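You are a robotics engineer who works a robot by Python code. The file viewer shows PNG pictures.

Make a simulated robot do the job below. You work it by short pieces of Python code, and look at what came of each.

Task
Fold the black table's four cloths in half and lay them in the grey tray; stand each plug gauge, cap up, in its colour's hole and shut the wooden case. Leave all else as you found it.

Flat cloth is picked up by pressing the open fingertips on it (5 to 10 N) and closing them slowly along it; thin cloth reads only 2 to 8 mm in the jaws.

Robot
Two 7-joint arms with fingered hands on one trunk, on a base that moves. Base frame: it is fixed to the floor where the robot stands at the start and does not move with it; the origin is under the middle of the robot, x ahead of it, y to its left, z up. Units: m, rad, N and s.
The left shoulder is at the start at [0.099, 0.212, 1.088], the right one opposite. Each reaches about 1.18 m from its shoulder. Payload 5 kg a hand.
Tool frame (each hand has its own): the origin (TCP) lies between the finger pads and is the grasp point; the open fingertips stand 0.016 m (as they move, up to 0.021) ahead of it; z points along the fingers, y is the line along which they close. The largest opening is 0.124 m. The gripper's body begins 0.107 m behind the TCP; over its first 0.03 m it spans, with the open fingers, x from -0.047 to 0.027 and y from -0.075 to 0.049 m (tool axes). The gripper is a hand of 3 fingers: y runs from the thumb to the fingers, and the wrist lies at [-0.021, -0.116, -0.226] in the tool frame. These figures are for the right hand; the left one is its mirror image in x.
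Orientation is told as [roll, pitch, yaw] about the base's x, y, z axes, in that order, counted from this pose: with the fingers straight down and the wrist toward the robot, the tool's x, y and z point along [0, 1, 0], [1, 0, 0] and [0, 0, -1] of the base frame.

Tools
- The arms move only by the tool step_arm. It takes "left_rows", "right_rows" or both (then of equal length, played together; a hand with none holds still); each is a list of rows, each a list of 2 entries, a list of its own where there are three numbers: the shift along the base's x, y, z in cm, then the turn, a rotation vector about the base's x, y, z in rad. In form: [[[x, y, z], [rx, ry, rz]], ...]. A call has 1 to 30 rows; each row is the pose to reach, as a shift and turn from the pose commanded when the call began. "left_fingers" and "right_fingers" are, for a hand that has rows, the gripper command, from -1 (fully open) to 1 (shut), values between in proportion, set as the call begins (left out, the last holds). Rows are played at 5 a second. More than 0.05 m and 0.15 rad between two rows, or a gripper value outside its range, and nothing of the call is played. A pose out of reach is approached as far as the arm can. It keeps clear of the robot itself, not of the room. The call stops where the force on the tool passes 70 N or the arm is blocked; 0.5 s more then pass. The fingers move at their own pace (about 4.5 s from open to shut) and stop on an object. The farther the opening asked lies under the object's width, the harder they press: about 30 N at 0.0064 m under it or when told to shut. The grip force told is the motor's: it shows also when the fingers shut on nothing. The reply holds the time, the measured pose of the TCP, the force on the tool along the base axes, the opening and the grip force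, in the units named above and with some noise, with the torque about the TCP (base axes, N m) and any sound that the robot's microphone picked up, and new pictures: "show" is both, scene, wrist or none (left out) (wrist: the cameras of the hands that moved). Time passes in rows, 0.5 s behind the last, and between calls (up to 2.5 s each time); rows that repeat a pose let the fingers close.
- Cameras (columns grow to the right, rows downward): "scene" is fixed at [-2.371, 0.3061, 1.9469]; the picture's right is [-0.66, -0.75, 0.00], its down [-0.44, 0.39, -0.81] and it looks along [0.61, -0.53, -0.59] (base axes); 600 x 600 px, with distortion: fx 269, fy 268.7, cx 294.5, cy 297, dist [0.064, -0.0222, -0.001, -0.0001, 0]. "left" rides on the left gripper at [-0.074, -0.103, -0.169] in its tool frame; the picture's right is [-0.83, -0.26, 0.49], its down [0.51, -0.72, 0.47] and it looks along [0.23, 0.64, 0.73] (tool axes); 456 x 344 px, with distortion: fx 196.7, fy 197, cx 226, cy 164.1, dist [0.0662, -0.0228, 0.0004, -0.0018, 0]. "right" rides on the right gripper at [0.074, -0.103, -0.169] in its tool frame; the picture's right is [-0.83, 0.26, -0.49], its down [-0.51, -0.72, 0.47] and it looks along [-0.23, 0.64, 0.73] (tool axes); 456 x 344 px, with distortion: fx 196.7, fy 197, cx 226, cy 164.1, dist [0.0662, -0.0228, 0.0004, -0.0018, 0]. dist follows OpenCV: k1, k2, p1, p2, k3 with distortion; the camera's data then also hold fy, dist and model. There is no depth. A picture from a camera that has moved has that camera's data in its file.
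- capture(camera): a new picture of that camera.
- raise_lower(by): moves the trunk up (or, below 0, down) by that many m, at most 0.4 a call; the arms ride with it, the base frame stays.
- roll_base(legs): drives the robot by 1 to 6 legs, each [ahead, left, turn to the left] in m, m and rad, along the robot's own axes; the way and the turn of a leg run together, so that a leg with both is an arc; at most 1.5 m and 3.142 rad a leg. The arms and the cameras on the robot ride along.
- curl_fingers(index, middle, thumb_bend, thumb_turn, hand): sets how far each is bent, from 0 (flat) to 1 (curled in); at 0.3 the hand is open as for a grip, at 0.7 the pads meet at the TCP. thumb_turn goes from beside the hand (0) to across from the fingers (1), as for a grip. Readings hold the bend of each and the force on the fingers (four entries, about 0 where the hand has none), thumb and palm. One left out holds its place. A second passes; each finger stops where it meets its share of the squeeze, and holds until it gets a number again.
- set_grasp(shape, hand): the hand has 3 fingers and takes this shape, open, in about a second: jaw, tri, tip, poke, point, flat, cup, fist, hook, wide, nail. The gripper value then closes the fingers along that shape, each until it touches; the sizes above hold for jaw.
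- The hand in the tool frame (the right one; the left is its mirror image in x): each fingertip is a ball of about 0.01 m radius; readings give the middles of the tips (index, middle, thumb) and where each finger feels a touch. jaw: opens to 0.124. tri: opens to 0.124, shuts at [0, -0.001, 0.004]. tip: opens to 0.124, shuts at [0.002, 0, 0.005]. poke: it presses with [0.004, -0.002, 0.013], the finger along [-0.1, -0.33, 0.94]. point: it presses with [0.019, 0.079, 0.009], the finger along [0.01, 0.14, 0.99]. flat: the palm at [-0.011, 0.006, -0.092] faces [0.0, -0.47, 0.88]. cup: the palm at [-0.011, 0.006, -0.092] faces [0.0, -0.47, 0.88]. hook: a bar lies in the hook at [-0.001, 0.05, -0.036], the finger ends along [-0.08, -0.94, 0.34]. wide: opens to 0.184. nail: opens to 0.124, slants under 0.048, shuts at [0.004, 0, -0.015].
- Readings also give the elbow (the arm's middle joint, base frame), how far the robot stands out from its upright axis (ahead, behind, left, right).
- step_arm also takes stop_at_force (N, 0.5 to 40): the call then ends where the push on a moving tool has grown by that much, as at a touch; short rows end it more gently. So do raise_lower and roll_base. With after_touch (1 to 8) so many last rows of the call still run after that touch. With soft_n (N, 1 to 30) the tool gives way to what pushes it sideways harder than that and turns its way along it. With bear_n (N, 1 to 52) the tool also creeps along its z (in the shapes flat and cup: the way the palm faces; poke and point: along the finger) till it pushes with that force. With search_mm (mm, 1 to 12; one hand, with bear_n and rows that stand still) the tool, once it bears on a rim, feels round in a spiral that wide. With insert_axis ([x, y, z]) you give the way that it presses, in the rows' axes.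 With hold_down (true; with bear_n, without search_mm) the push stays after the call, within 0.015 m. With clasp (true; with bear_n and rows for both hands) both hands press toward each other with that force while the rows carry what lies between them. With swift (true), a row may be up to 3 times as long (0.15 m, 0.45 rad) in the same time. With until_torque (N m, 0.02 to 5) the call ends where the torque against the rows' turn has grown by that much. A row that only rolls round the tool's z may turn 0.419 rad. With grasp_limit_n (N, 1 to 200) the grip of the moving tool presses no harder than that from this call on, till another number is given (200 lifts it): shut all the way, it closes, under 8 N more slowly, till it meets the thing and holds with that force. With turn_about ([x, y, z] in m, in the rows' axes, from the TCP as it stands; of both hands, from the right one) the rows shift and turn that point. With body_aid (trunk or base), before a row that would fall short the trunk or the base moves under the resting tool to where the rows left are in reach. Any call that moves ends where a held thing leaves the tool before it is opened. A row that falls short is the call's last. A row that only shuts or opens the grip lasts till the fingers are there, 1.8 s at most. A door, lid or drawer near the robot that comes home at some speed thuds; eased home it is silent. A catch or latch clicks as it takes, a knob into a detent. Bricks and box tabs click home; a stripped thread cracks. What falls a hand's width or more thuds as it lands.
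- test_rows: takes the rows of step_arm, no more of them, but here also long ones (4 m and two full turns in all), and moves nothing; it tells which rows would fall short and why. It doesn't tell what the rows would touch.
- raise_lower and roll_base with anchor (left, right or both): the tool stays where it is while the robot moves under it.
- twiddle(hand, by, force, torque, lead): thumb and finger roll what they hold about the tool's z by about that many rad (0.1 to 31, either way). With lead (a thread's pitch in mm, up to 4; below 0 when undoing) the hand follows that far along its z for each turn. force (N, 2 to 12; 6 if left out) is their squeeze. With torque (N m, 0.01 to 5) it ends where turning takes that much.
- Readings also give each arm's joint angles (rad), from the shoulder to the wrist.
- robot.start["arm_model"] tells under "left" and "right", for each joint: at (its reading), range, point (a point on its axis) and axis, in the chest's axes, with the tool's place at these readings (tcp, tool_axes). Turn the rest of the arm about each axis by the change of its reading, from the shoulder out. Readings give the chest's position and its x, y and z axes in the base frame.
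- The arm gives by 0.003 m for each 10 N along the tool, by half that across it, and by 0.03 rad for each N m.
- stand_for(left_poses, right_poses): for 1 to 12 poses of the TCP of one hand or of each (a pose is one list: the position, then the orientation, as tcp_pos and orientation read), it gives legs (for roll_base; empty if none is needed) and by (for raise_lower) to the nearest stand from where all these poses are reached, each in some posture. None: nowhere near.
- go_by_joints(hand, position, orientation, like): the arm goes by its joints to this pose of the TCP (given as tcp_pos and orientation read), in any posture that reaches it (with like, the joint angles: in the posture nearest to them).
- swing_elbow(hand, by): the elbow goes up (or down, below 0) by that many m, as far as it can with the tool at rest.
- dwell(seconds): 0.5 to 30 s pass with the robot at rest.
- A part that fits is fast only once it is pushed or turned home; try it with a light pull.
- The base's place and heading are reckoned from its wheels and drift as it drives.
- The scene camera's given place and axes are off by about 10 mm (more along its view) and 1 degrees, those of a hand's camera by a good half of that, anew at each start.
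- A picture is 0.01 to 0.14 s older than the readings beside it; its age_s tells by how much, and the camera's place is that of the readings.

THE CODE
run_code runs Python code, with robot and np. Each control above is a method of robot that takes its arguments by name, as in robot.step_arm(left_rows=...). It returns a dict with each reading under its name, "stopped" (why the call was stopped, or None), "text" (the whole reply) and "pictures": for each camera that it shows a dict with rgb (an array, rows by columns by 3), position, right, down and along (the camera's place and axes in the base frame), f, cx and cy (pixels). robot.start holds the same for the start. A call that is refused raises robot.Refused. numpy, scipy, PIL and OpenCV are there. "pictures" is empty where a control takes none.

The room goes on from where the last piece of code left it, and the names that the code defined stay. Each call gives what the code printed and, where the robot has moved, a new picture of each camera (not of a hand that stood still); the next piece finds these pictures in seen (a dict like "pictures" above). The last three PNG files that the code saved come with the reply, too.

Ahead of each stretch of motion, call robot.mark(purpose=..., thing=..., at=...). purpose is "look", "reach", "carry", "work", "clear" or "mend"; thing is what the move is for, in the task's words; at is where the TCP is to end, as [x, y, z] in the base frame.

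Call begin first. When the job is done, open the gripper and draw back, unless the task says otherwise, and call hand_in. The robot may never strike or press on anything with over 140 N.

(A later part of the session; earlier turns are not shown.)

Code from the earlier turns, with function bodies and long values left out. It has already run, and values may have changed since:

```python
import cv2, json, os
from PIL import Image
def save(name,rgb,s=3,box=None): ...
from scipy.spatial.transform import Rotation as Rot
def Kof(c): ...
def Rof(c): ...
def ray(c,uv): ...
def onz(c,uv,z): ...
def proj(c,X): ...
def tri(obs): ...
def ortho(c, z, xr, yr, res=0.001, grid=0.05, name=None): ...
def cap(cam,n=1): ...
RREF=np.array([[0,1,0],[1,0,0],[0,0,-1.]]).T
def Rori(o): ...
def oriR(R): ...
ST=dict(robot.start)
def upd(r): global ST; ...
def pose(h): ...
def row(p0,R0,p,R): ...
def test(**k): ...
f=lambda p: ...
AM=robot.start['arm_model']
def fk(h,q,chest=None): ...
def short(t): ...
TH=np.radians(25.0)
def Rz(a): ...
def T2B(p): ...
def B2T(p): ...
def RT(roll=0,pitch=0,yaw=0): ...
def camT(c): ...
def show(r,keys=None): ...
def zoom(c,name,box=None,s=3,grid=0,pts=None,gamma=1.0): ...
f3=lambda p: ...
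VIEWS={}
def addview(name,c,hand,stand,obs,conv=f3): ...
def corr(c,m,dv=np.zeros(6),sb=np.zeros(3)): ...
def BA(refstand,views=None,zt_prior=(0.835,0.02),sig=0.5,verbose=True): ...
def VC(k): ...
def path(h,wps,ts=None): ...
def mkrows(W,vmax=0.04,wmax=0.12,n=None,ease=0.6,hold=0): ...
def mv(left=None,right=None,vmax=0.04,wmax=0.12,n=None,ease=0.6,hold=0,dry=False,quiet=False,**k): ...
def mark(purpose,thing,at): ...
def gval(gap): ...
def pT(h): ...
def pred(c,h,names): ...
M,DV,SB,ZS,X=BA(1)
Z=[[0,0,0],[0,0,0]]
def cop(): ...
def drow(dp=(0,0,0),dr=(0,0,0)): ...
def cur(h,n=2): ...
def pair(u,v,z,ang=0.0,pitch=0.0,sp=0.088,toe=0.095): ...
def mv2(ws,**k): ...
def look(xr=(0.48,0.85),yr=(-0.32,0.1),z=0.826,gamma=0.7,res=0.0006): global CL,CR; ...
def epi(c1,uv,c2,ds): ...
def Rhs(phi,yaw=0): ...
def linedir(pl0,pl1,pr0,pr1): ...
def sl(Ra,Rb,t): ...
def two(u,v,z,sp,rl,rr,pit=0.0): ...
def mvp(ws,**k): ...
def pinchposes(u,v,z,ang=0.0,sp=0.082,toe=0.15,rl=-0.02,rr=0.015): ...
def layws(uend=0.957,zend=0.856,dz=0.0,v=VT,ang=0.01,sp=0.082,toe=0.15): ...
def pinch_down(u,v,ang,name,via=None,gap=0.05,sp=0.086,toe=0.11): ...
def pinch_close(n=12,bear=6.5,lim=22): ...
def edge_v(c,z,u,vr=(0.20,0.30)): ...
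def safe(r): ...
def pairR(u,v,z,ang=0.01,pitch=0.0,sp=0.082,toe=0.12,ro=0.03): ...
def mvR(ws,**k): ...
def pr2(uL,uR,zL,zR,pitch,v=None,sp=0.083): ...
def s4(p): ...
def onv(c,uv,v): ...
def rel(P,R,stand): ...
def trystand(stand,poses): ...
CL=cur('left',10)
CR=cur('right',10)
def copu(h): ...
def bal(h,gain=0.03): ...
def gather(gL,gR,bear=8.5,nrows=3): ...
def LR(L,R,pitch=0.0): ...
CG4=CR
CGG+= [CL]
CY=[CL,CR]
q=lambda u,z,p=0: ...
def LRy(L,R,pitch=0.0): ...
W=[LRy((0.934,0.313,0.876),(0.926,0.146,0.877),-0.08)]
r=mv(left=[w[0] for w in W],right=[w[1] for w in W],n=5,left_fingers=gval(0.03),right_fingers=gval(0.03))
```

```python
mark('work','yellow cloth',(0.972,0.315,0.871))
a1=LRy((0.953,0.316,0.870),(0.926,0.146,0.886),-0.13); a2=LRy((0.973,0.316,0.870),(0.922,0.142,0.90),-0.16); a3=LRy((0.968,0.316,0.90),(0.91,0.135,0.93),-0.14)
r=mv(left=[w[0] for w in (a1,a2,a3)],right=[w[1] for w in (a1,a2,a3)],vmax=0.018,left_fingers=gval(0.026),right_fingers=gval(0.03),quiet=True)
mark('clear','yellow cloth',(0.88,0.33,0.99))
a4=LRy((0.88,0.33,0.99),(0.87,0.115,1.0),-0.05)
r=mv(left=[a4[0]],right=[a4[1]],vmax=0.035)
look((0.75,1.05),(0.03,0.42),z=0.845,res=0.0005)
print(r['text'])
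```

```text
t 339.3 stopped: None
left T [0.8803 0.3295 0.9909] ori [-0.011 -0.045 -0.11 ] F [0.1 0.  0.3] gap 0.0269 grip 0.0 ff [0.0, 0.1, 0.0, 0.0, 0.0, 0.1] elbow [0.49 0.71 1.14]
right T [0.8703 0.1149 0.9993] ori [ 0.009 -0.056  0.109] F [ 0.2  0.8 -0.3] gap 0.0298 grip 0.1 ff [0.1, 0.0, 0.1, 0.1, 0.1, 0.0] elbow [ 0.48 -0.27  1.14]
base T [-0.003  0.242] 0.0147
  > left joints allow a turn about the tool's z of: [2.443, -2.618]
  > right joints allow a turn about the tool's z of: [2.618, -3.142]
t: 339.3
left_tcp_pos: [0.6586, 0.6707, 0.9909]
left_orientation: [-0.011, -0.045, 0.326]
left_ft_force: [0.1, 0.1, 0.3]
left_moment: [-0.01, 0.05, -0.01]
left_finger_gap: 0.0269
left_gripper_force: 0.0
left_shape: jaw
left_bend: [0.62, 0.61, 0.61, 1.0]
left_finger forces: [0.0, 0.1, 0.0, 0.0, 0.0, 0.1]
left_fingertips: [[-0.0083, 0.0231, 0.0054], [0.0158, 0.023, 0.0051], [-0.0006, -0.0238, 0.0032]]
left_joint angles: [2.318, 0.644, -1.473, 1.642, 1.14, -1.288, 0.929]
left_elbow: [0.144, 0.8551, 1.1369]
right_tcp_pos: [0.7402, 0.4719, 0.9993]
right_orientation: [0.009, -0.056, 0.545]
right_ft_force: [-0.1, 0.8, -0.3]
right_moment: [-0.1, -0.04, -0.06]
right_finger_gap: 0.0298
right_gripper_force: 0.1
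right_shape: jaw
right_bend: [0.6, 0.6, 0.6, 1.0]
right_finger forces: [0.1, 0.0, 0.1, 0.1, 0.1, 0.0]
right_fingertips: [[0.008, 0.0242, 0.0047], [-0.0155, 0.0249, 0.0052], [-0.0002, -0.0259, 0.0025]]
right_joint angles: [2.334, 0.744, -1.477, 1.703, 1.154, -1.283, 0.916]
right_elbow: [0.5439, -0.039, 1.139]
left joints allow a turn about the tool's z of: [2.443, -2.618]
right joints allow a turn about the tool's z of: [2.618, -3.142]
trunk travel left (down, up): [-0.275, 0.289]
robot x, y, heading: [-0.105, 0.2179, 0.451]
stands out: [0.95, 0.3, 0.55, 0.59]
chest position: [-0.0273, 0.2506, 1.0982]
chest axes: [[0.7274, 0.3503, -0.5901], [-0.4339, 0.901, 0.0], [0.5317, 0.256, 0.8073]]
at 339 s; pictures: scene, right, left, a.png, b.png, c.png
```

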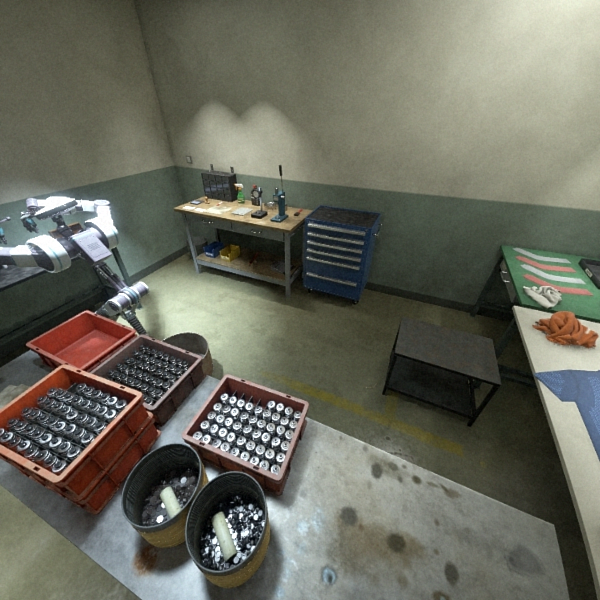

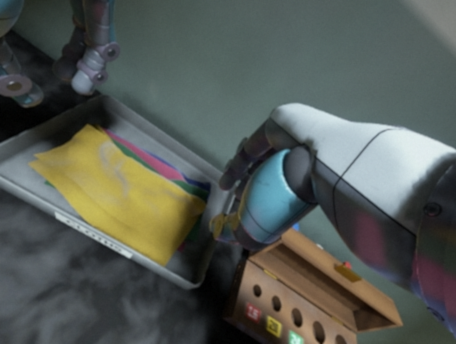

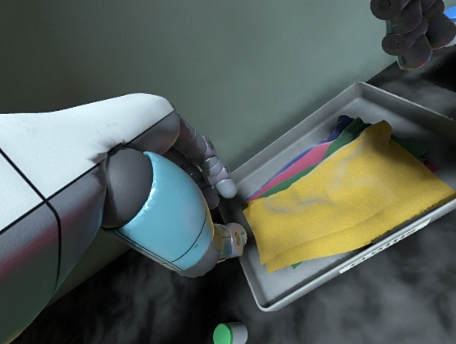

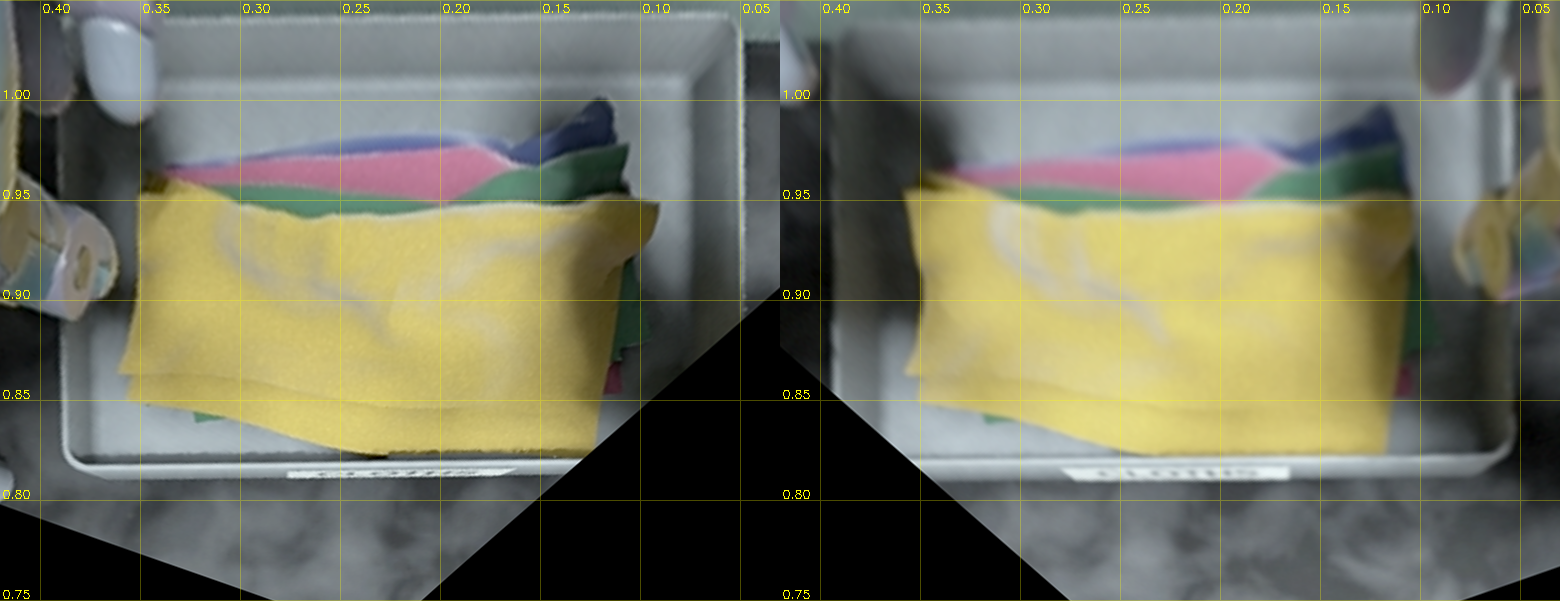

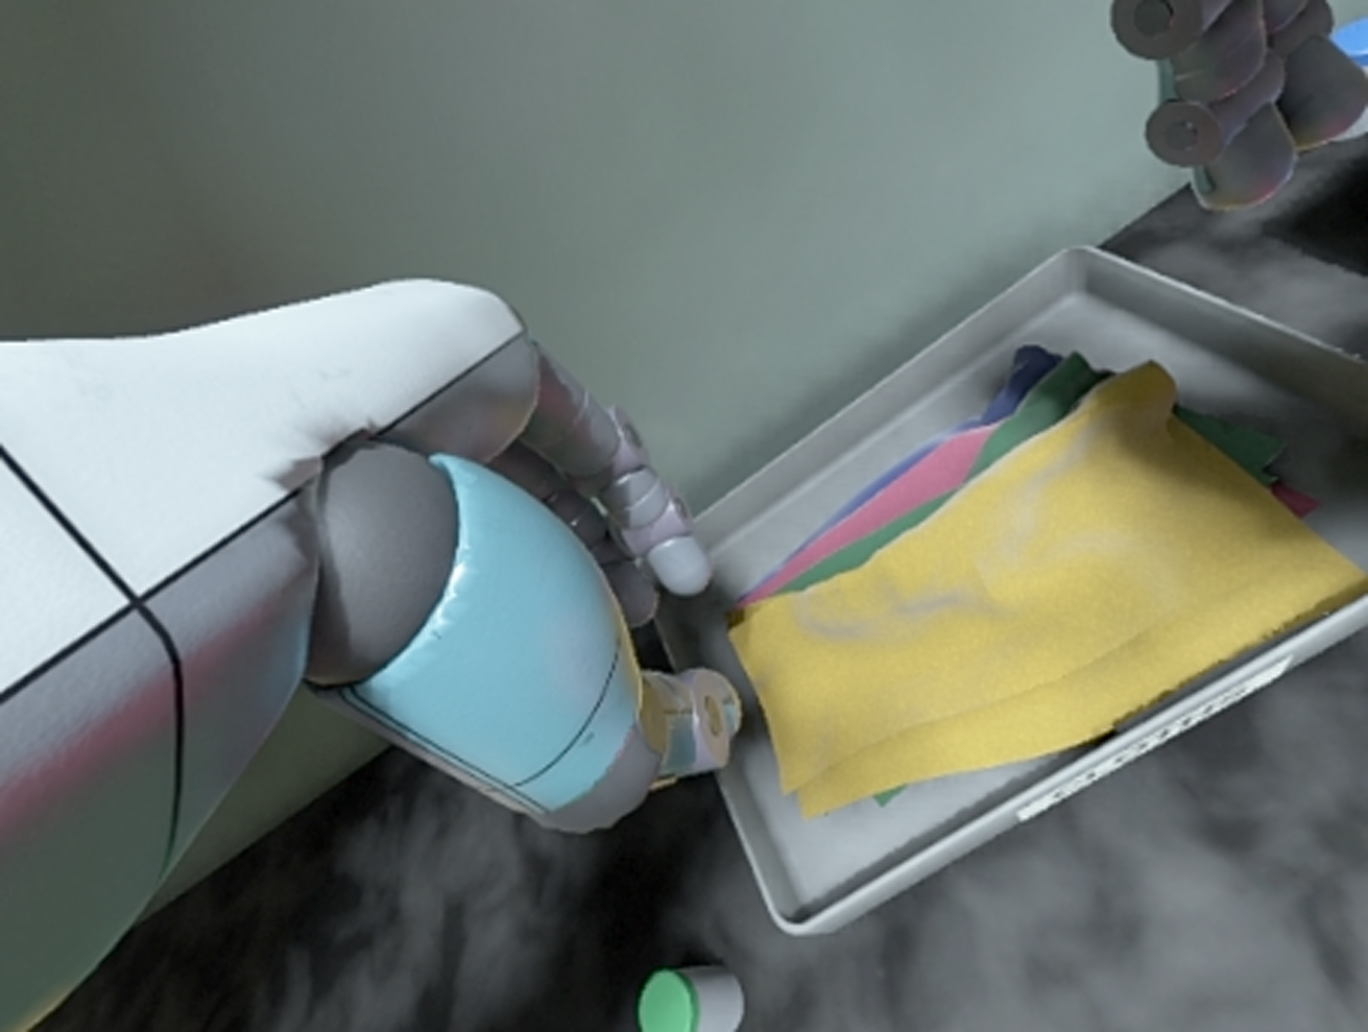

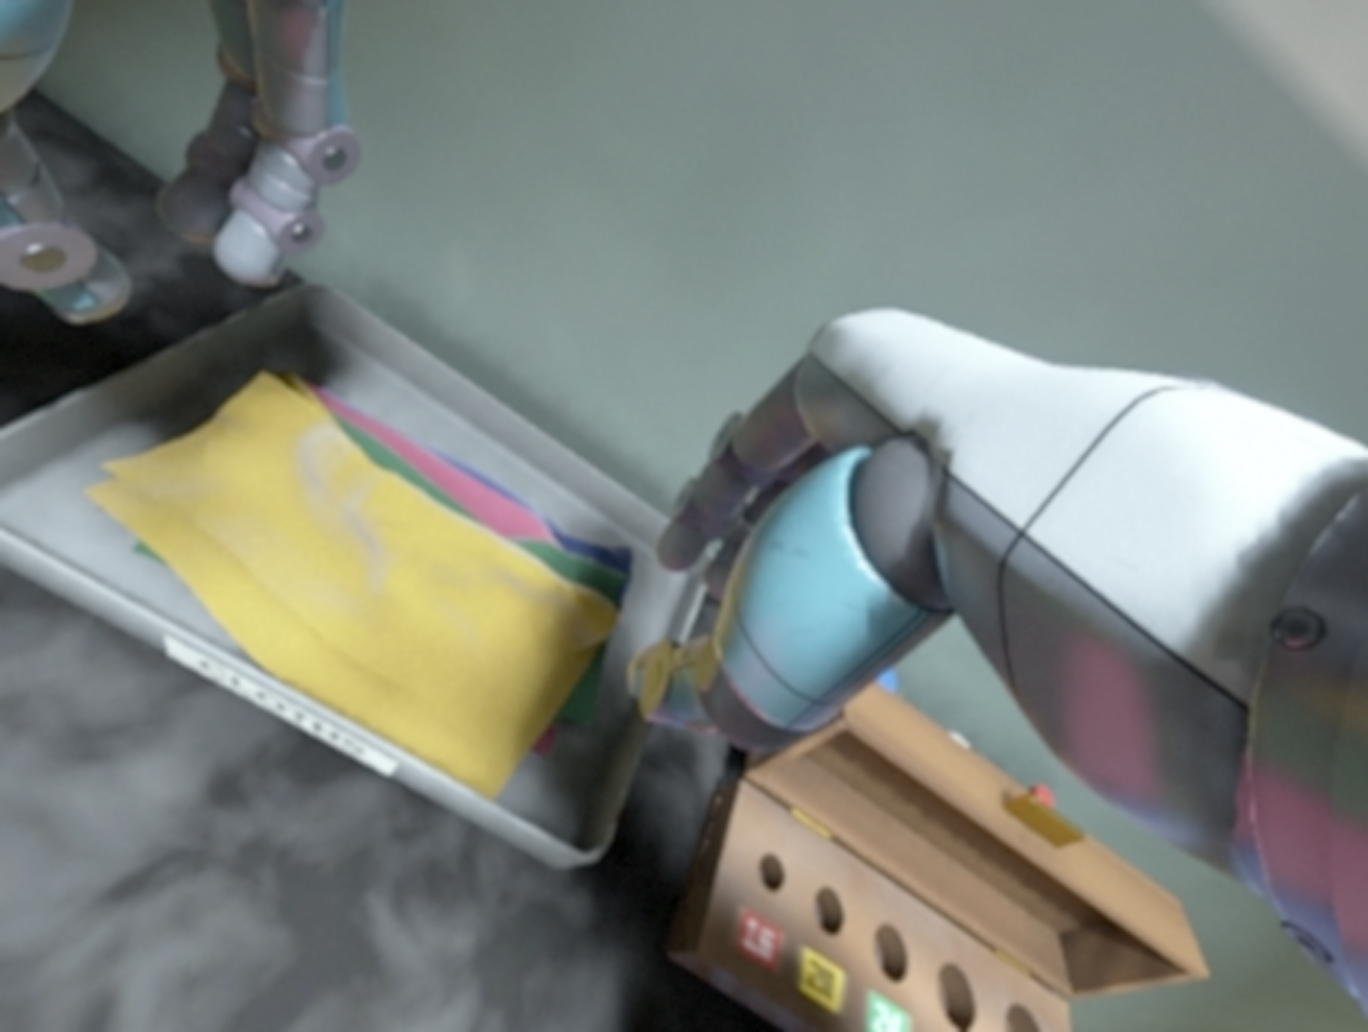

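```python
CG5=CR; CG6=CL; CGG.append(CL)
A=CGG[1]
print('rim TL',tri([(CG4,f3((975,815))),(A,f3((985,695))),(CG5,f3((843,720)))]))
print('back TL',tri([(CG4,f3((962,738))),(A,f3((970,638))),(CG5,f3((872,688)))]))
print('back BL',tri([(CG4,f3((845,797))),(A,f3((868,683)))]))
print('hinge L',tri([(CG4,f3((843,865))),(A,f3((866,738))),(CG5,f3((748,778)))]))
print('hinge R',tri([(A,f3((1197,972))),(CG5,f3((1070,995)))]))
print('rim TR',onv(CG5,f3((1205,975)),-0.262))
print('blue',onz(CG4,f3((975,733)),0.874),'white',onz(CG4,f3((1068,808)),0.874),onz(CG5,f3((960,738)),0.874),'red',onz(CG4,f3((1160,872)),0.874),onz(CG5,f3((1040,795)),0.874))
print('green', tri([(CGG[0],f3((623,976))),(CY[0],f3((1266,10)))]))
print(M)
```

```text
rim TL (array([ 0.91428847, -0.01340247,  0.93507626]), [0.0016230896210971248, 0.002702537031451001, 0.0020706621183707486])
back TL (array([ 1.00758001, -0.07903981,  0.86918149]), [0.0007299501698353408, 0.007376143452297511, 0.007639906433764916])
back BL (array([0.9231201 , 0.00655242, 0.87169302]), [0.000716215711967514, 0.0007162157119674576])
hinge L (array([ 0.89895993, -0.00959522,  0.85716634]), [0.00025200469335853336, 0.0013186132395578377, 0.001084630719122944])
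hinge R (array([ 0.88924339, -0.25182407,  0.87398891]), [0.00014296888199035167, 0.00014296888199023943])
rim TR [ 0.90591427 -0.262       0.94706479]
blue [ 1.01444504 -0.0856498   0.874     ] white [ 1.00865399 -0.1654032   0.874     ] [ 1.00827857 -0.1646667   0.874     ] red [ 1.01028986 -0.24831432  0.874     ] [ 1.00855179 -0.24515391  0.874     ]
green (array([0.81299909, 0.43500778, 0.87220892]), [0.0005763855604682041, 0.0005763855604680089])
{'left': array([-0.00179941, -0.00383229,  0.01008031,  0.00049901,  0.00012114,
        0.01411243]), 'right': array([ 0.00283958,  0.00094445, -0.00412281,  0.00202676,  0.00074197,
       -0.01652519])}
at 339 s; pictures: none, as the robot has not moved
```

```python
print('back TL',onv(CG4,f3((962,738)),-0.002),onv(A,f3((970,638)),-0.002),'rim TL',onv(CG4,f3((975,815)),-0.002),onv(A,f3((985,695)),-0.002),'backBL',onv(CG4,f3((845,797)),-0.002))
def Rg(yaw,phi,az=0.0):
    # hand yawed about the vertical, then leaned (fingers forward) by phi about v, then whole turned by az
    return Rz(TH+az)@Rot.from_euler('y',-phi).as_matrix()@Rz(yaw)@RREF
def try1(h,stand,poses):
    L=[rel(p,R,stand) for p,R in poses]
    return short(test(**{h:[(T2B(p),R) for p,R in L]}))[:300]
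RG=Rg(np.pi/2,0.17)
PS=[(np.array([1.005,-0.246,1.01]),RG),(np.array([1.008,-0.246,0.865]),RG),(np.array([0.99,-0.2,1.01]),RG),(np.array([0.86,-0.034,1.0]),RG),(np.array([0.86,-0.034,0.88]),RG),(np.array([1.0,-0.085,1.01]),RG),(np.array([1.012,-0.085,0.865]),RG)]
for st in[(-0.003,0.242,0.0147),(0.0,0.05,0.0147),(0.0,-0.05,0.0147),(0.08,0.05,0.0147),(0.08,-0.05,0.0147),(0.08,-0.15,0.0147)]:
    print(st,try1('right',st,PS))
print({k:(np.round(v,2).tolist() if k in('range',) else None) for k,v in AM['right'].items()})
```

```text
back TL [ 0.94434741 -0.002       0.94066186] [ 0.93862081 -0.002       0.93523427] rim TL [ 0.90739803 -0.002       0.94694321] [ 0.90135607 -0.002       0.94502914] backBL [ 0.929141   -0.002       0.86183218]
(-0.003, 0.242, 0.0147) right hand would fall short: row 1, 2, 3 (row 1: the arm is stretched; short by 0.057 m and 0.209 rad; another posture of the arm reaches the last pos
(0.0, 0.05, 0.0147) every row is in reach
(0.0, -0.05, 0.0147) every row is in reach
(0.08, 0.05, 0.0147) every row is in reach
(0.08, -0.05, 0.0147) every row is in reach
(0.08, -0.15, 0.0147) right hand would fall short: row 4, 5, 6 (row 4: the arm would meet the other arm; short by 0.026 m and 0.0 rad; another posture of the arm reaches th
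{'at': None, 'range': [[-1.15, 2.97], [-0.4, 2.57], [-2.57, 2.57], [0.03, 2.51], [-2.86, 2.86], [-2.01, 2.01], [-3.0, 3.0]], 'point': None, 'axis': None, 'slides': None, 'tcp': None, 'tool_axes': None}
at 339 s; pictures: scene
```

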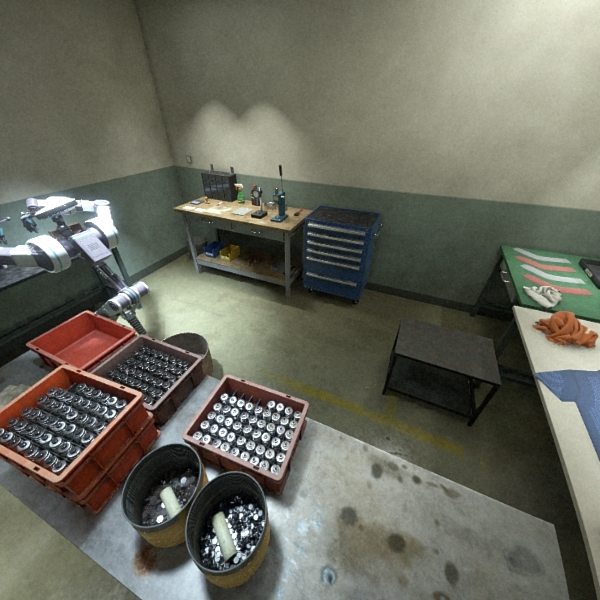

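```python
RLg=Rg(-np.pi/2,0.15,1.2)
mark('reach','green plug gauge',(0.813,0.435,0.867))
mv(left=[(np.array([0.845,0.40,0.975]),Rg(-np.pi/2,0.08,1.35)),(np.array([0.812,0.434,0.925]),RLg)],right=[(np.array([0.89,0.06,1.02]),Rg(0.85,0.1)),(np.array([0.915,0.0,1.035]),RG)],left_fingers=gval(0.046),right_fingers=gval(0.034),wmax=0.13)
CL=cur('left',3); CR=cur('right',3); CGG.append(CL)
zoom(CL,'b.png',gamma=0.7); zoom(CR,'c.png',gamma=0.7)
```

```text
t 342.9 stopped: None
left T [0.8107 0.4346 0.9249] ori [ 0.152 -0.002 -0.372] F [0.4 0.1 0.3] gap 0.0448 grip 0.1 ff [0.0, 0.0, 0.0, 0.0, 0.1, 0.0] elbow [0.42 0.81 1.11]
right T [9.1480e-01 1.0000e-04 1.0353e+00] ori [-0.165  0.002  1.576] F [ 0.   0.8 -0.1] gap 0.031 grip 0.0 ff [0.0, 0.0, 0.0, 0.0, 0.0, 0.0] elbow [ 0.5  -0.24  1.12]
base T [-0.003  0.242] 0.0147
  > left joints allow a turn about the tool's z of: [3.316, -2.618]
  > right joints allow a turn about the tool's z of: [4.363, -0.873]
at 343 s; pictures: scene, right, left, b.png, c.png
```

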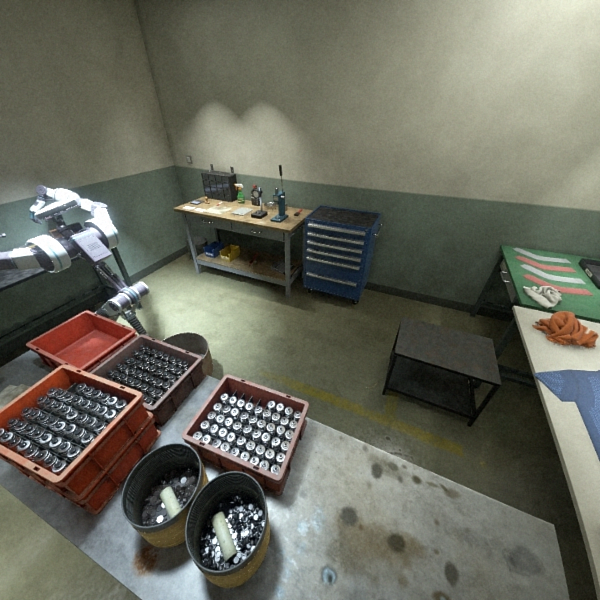

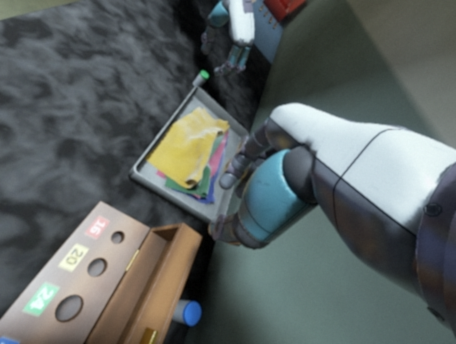

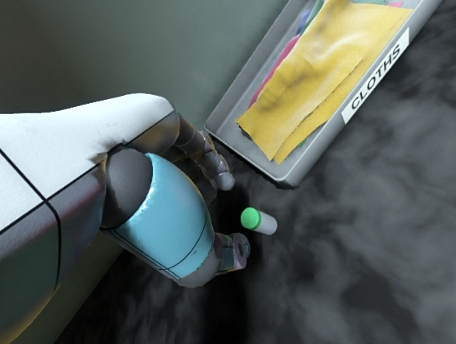

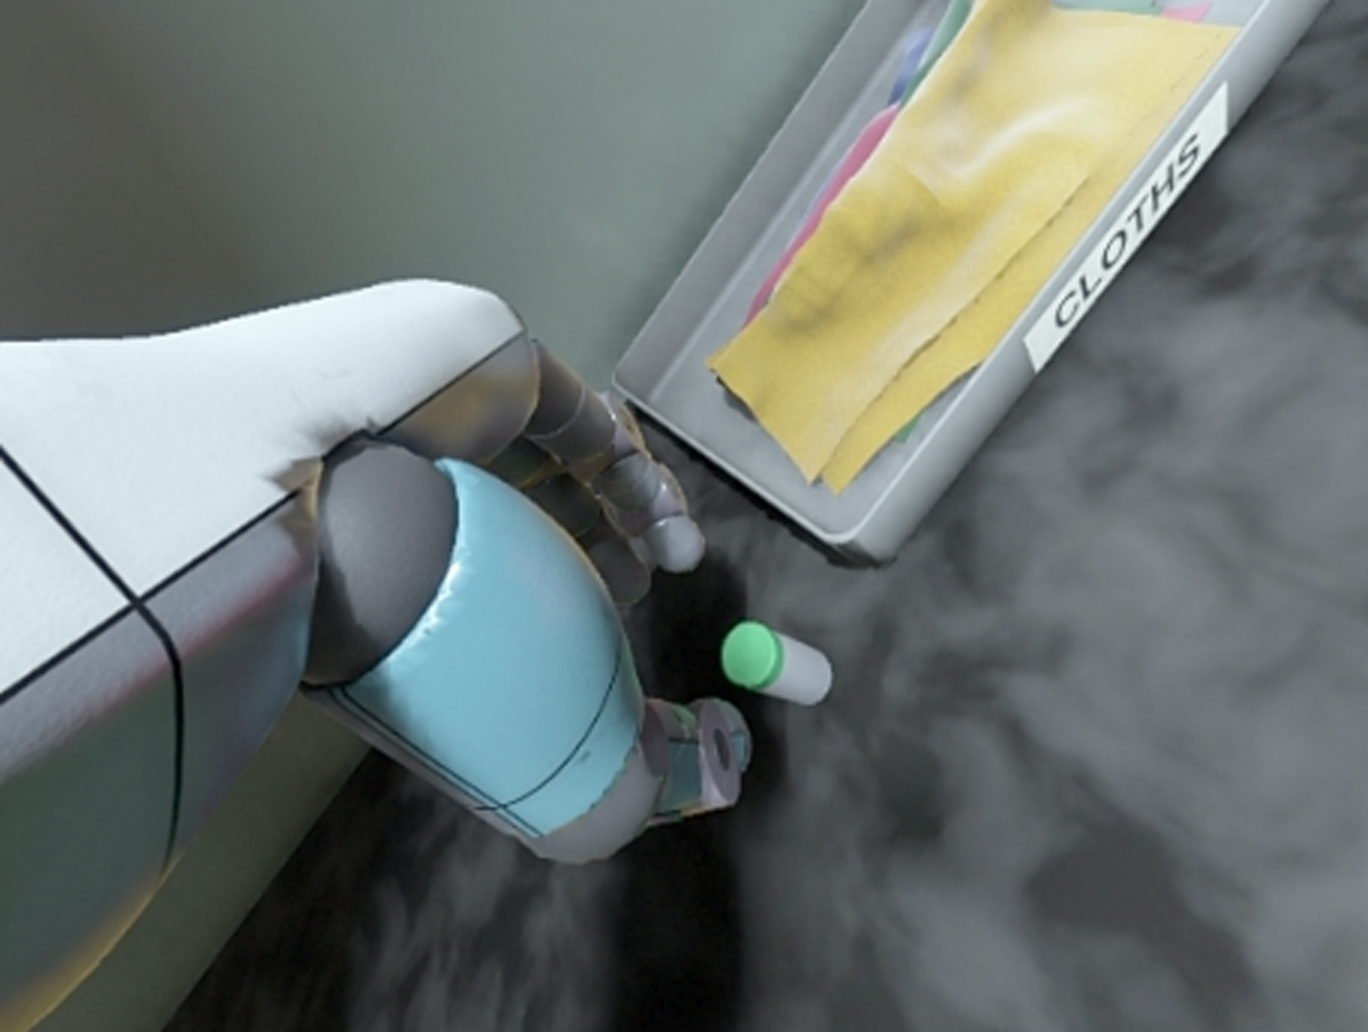

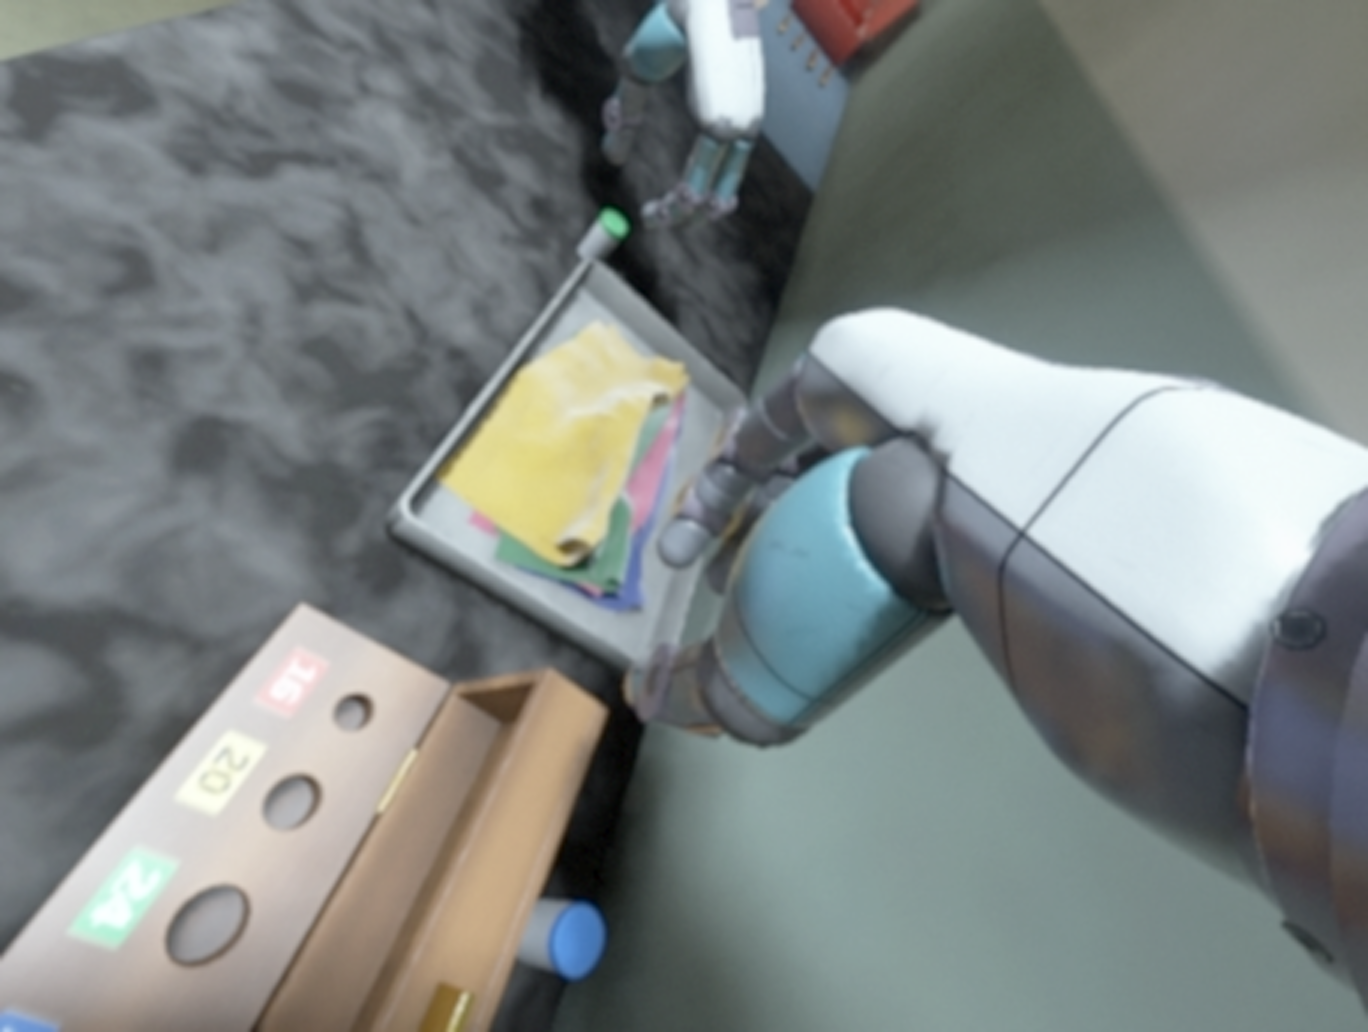

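```python
CH1=CR
def capfit(c,seed,kind,rad=16):
    # centroid of the coloured cap around a seed pixel
    rgb=c['rgb'].astype(float); x,y=[int(round(s)) for s in seed]
    R_,G_,B_=rgb[...,0],rgb[...,1],rgb[...,2]
    s={'g':G_-(R_+B_)/2,'b':B_-R_,'r':R_-(G_+B_)/2,'y':(R_+G_)/2-B_}[kind]
    m=np.zeros_like(s,bool); m[max(0,y-rad):y+rad+1,max(0,x-rad):x+rad+1]=True
    th=0.5*np.percentile(s[max(0,y-2):y+3,max(0,x-2):x+3],60)
    k=(s>th)&m; yy,xx=np.nonzero(k); return np.array([xx.mean(),yy.mean()]),k.sum()
def cyl(c,im,box,s,u,v,R_,z0,z1,col=(255,0,0)):
    t=np.linspace(0,2*np.pi,48)
    for z in (z0,z1):
        p=proj(c,np.stack([u+R_*np.cos(t),v+R_*np.sin(t),np.full_like(t,z)],1))
        p=((p-np.array(box[:2])+.5)*s-.5)
        cv2.polylines(im,[np.round(p*16).astype(np.int32)],True,col,1,cv2.LINE_AA,4)
    return im
def cylview(c,u,v,R_,z0,z1,w=30,s=8,gamma=0.7,extra=[]):
    p=proj(c,np.array([[u,v,(z0+z1)/2]]))[0]; x,y=int(p[0]),int(p[1])
    x=int(np.clip(x,w,456-w)); y=int(np.clip(y,w,344-w)); box=(x-w,y-w,x+w,y+w)
    im=np.ascontiguousarray(zoom(c,None,box=box,s=s,gamma=gamma)); cyl(c,im,box,s,u,v,R_,z0,z1)
    for e in extra: cyl(c,im,box,s,*e,col=(0,255,255))
    return im
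obs=[(CL,capfit(CL,f3((750,655)),'g')[0]),(CGG[0],capfit(CGG[0],f3((623,976)),'g')[0]),(CG6,capfit(CG6,f3((668,1000)),'g')[0]),(CR,capfit(CR,f3((614,224)),'g',8)[0])]
print(tri(obs)); print([onz(c,p,0.871).round(4) for c,p in obs])
Image.fromarray(np.hstack([cylview(c,0.813,0.435,0.012,0.824,0.874) for c in (CL,CGG[0],CY[0])])).save('a.png')
```

```text
(array([0.81327475, 0.43661354, 0.86499176]), [0.0024173847398959356, 0.001682267213955473, 0.001160611617617794, 0.0034979320473299685])
[array([0.8124, 0.435 , 0.871 ]), array([0.8116, 0.4346, 0.871 ]), array([0.8134, 0.4337, 0.871 ]), array([0.811 , 0.4218, 0.871 ])]
at 343 s; pictures: a.png
```

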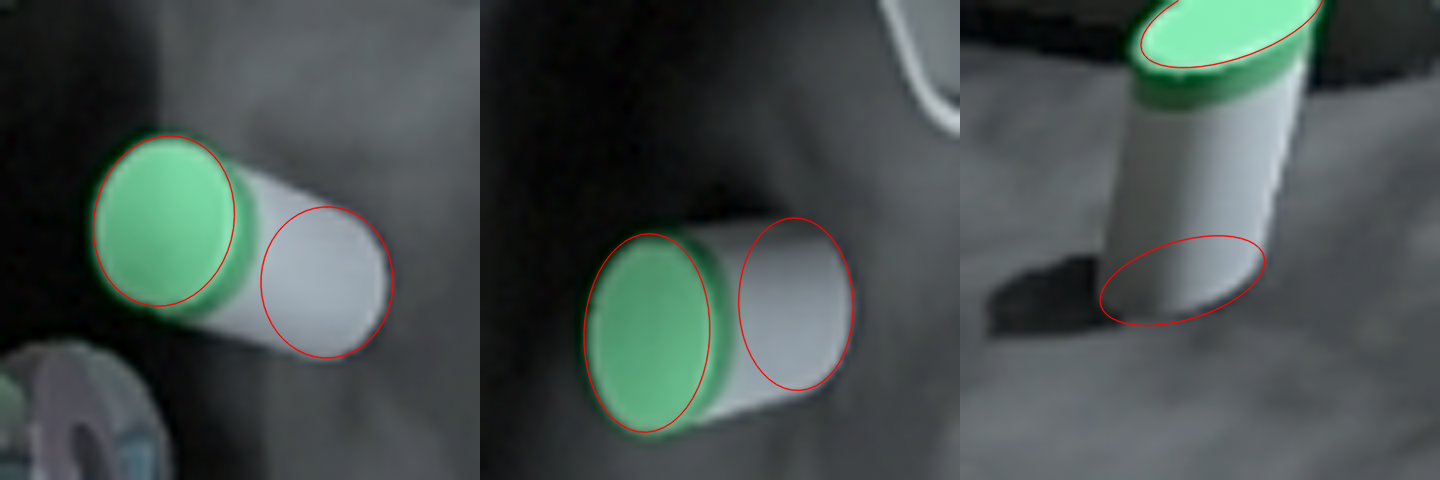

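```python
def RTm(R): return Rz(-TH)@R   # tool axes in the table frame
def tcp_for(h,G,R,Rad):
    yy=((Rad+0.01)-np.sqrt((Rad+0.01)**2-0.012**2))/2
    c=np.array([0.003 if h=='left' else -0.003,yy,0.004]); return np.array(G)-RTm(R)@c
P=tcp_for('left',(0.813,0.435,0.862),RLg,0.012); print(P)
mark('reach','green plug gauge',P)
mv(left=[(P,RLg)],vmax=0.02,left_fingers=gval(0.04),quiet=True)
r=robot.step_arm(left_rows=[Z],left_fingers=1,grasp_limit_n=15); show(r); print(ST['left_fingertips'],ST['left_touch'])
```

```text
[0.81004908 0.43232331 0.86550677]
t 345.7 stopped: None
left T [0.8106 0.4319 0.8654] ori [ 0.152 -0.001 -0.371] F [0.5 0.1 0.6] gap 0.0131 grip 10.3 ff [6.3, 5.2, 0.0, 0.1, 7.7, 0.1] elbow [0.42 0.81 1.09]
right T [9.1480e-01 2.0000e-04 1.0353e+00] ori [-0.165  0.002  1.574] F [ 0.5  0.4 -0.4] gap 0.031 grip 0.1 ff [0.1, 0.0, 0.1, 0.0, 0.0, 0.0] elbow [ 0.5  -0.24  1.12]
base T [-0.003  0.242] 0.0147
  > left joints allow a turn about the tool's z of: [3.316, -2.443]
[[-0.0091, 0.0115, 0.0054], [0.0157, 0.0169, 0.0056], [-0.0008, -0.0186, 0.0026]] [[-0.0026, 0.007, 0.0059], [0.0121, 0.0103, 0.0048], [0.0028, -0.0112, 0.0031]]
at 346 s; pictures: scene, left
```

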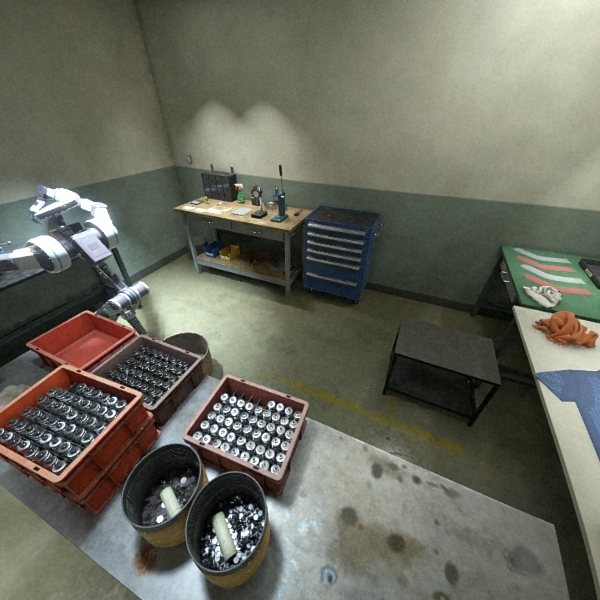

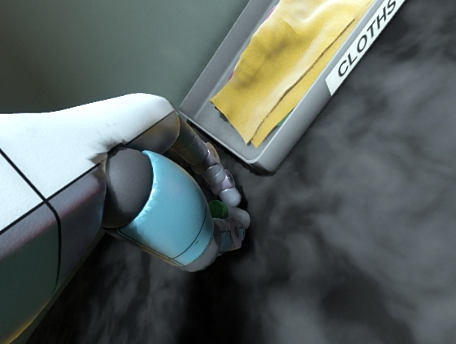

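```python
def axis_tool(h):
    t=np.array(ST[h+'_touch'],float); A_=2*(t[1:,:2]-t[0,:2]); b=(t[1:,:2]**2).sum(1)-(t[0,:2]**2).sum(); c=np.linalg.solve(A_,b); return c,np.linalg.norm(t[0,:2]-c),t[:,2].mean()
print(axis_tool('left'))
RLi=Rg(-np.pi/2,0.15)
mark('carry','green plug gauge',(0.86,-0.12,0.88))
mv(left=[(np.array([0.809,0.432,0.91]),RLg),(np.array([0.79,0.40,0.965]),Rg(-np.pi/2,0.15,0.7)),(np.array([0.77,0.33,0.975]),RLi)],wmax=0.13,vmax=0.035)
print(axis_tool('left'))
r=robot.roll_base(legs=[[0.045,-0.24,0]]); show(r)
CL=cur('left',3); CR=cur('right',3)
zoom(CL,'b.png',gamma=0.7); zoom(CR,'c.png',gamma=0.7)
```

```text
(array([ 0.00672218, -0.00013518]), np.float64(0.011739413616758882), np.float64(0.0046))
t 349.5 stopped: None
left T [0.7705 0.3301 0.9753] ori [ 0.146 -0.002 -1.564] F [ 0.5  0.1 -1.2] gap 0.0142 grip 14.9 ff [8.6, 7.4, 0.1, 0.1, 11.1, 0.0] elbow [0.46 0.76 1.1 ]
right T [0.9149 0.     1.0351] ori [-0.165  0.002  1.574] F [0.3 0.5 0.1] gap 0.031 grip 0.0 ff [0.0, 0.0, 0.0, 0.0, 0.0, 0.0] elbow [ 0.5  -0.24  1.12]
base T [-0.003  0.242] 0.0147
  > left joints allow a turn about the tool's z of: [2.443, -3.491]
(array([0.00619162, 0.00071139]), np.float64(0.011867595530042937), np.float64(0.0041333333333333335))
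t 352.7 stopped: None
left T [0.8182 0.097  0.9754] ori [ 0.147 -0.002 -1.555] F [ 0.6  0.1 -1.5] gap 0.0142 grip 15.0 ff [10.1, 7.2, 0.0, 0.1, 11.0, 0.0] elbow [0.51 0.52 1.1 ]
right T [ 0.9654 -0.2318  1.0354] ori [-0.166  0.002  1.582] F [0.2 0.5 0.2] gap 0.031 grip 0.2 ff [0.0, 0.0, 0.0, 0.1, 0.1, 0.0] elbow [ 0.55 -0.48  1.12]
base T [ 0.047 -0.002] 0.0167
at 353 s; pictures: scene, right, left, b.png, c.png
```

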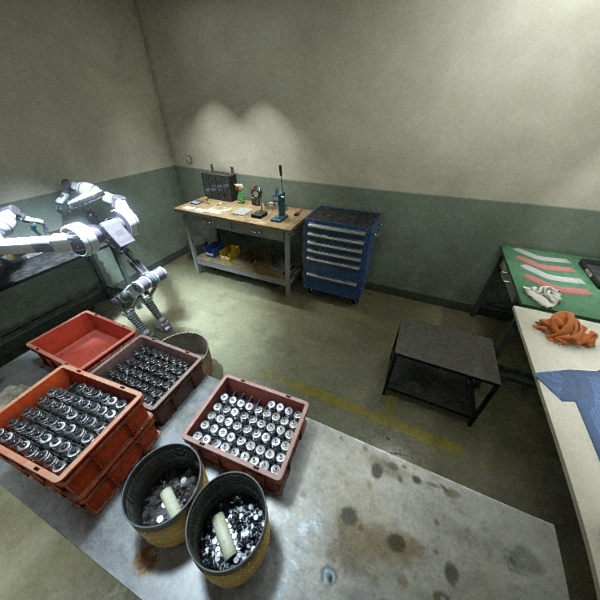

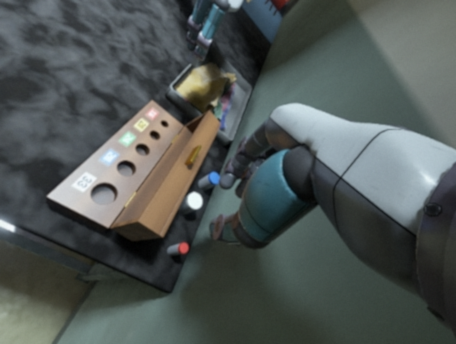

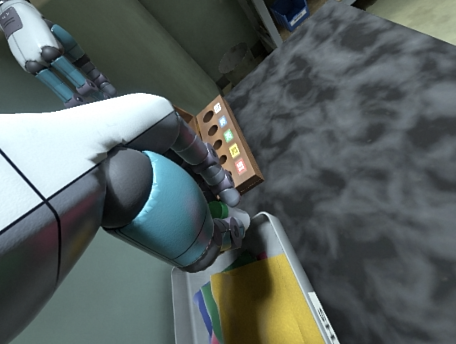

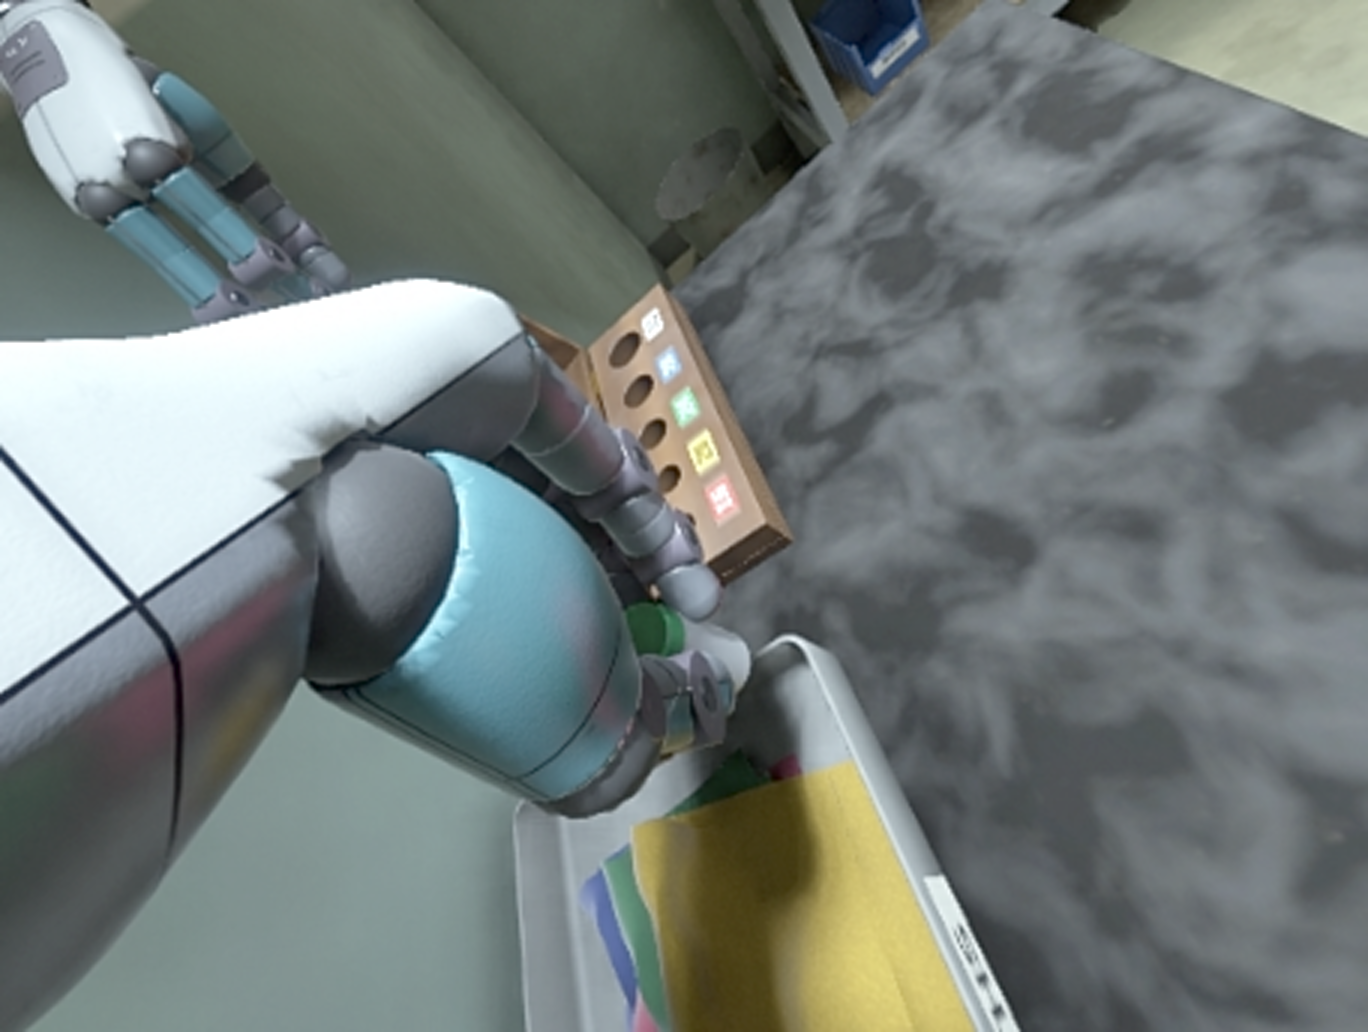

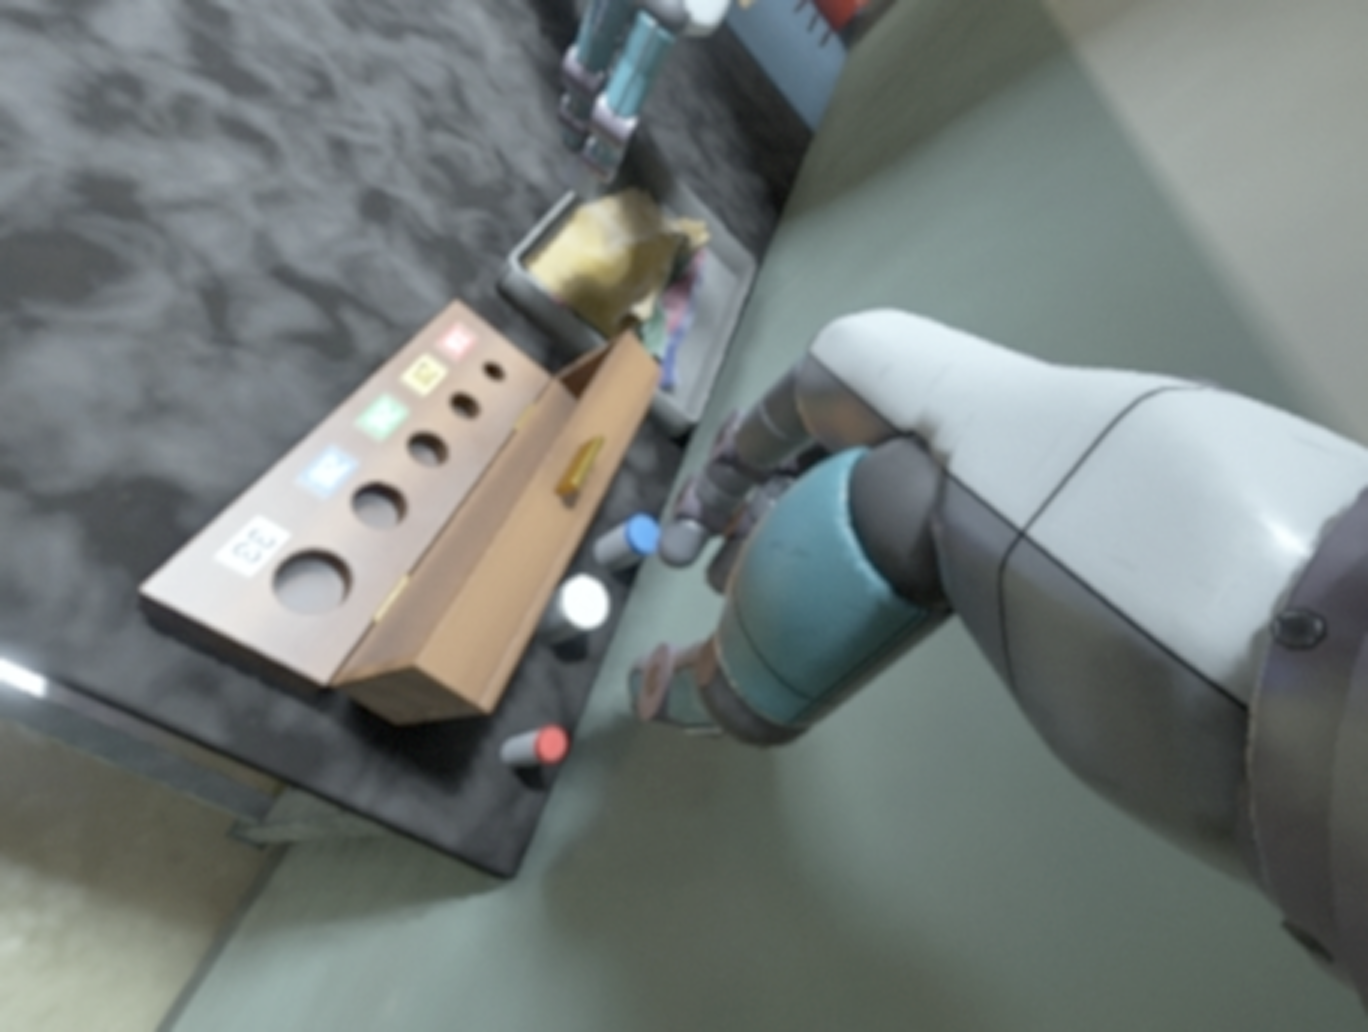

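```python
CH2=CR; CH2L=CL
def g(c,gamma=0.55): return dict(c,rgb=(255*(c['rgb']/255.)**gamma).astype(np.uint8))
ims=[ortho(g(c),0.84,(0.45,1.1),(0.3,1.2),res=0.0016,grid=0.1) for c in (CH1,CH2,CY[0],CY[1])]
Image.fromarray(np.vstack([np.hstack(ims[:2]),np.hstack(ims[2:])])).save('a.png')
a=zoom(CH1,None,box=(170,0,320,140),s=5,gamma=0.55); b=zoom(CH2,None,box=(170,0,320,140),s=5,gamma=0.55)
Image.fromarray(np.hstack([a,b])).save('b.png')
S=cap('scene',12); zoom(S,'c.png',box=(0,150,200,350),s=6,gamma=0.7)
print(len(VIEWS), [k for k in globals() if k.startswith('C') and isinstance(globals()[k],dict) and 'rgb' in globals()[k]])
```

```text
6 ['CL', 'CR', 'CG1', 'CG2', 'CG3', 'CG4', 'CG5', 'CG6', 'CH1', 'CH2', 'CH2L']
at 353 s; pictures: a.png, b.png, c.png
```

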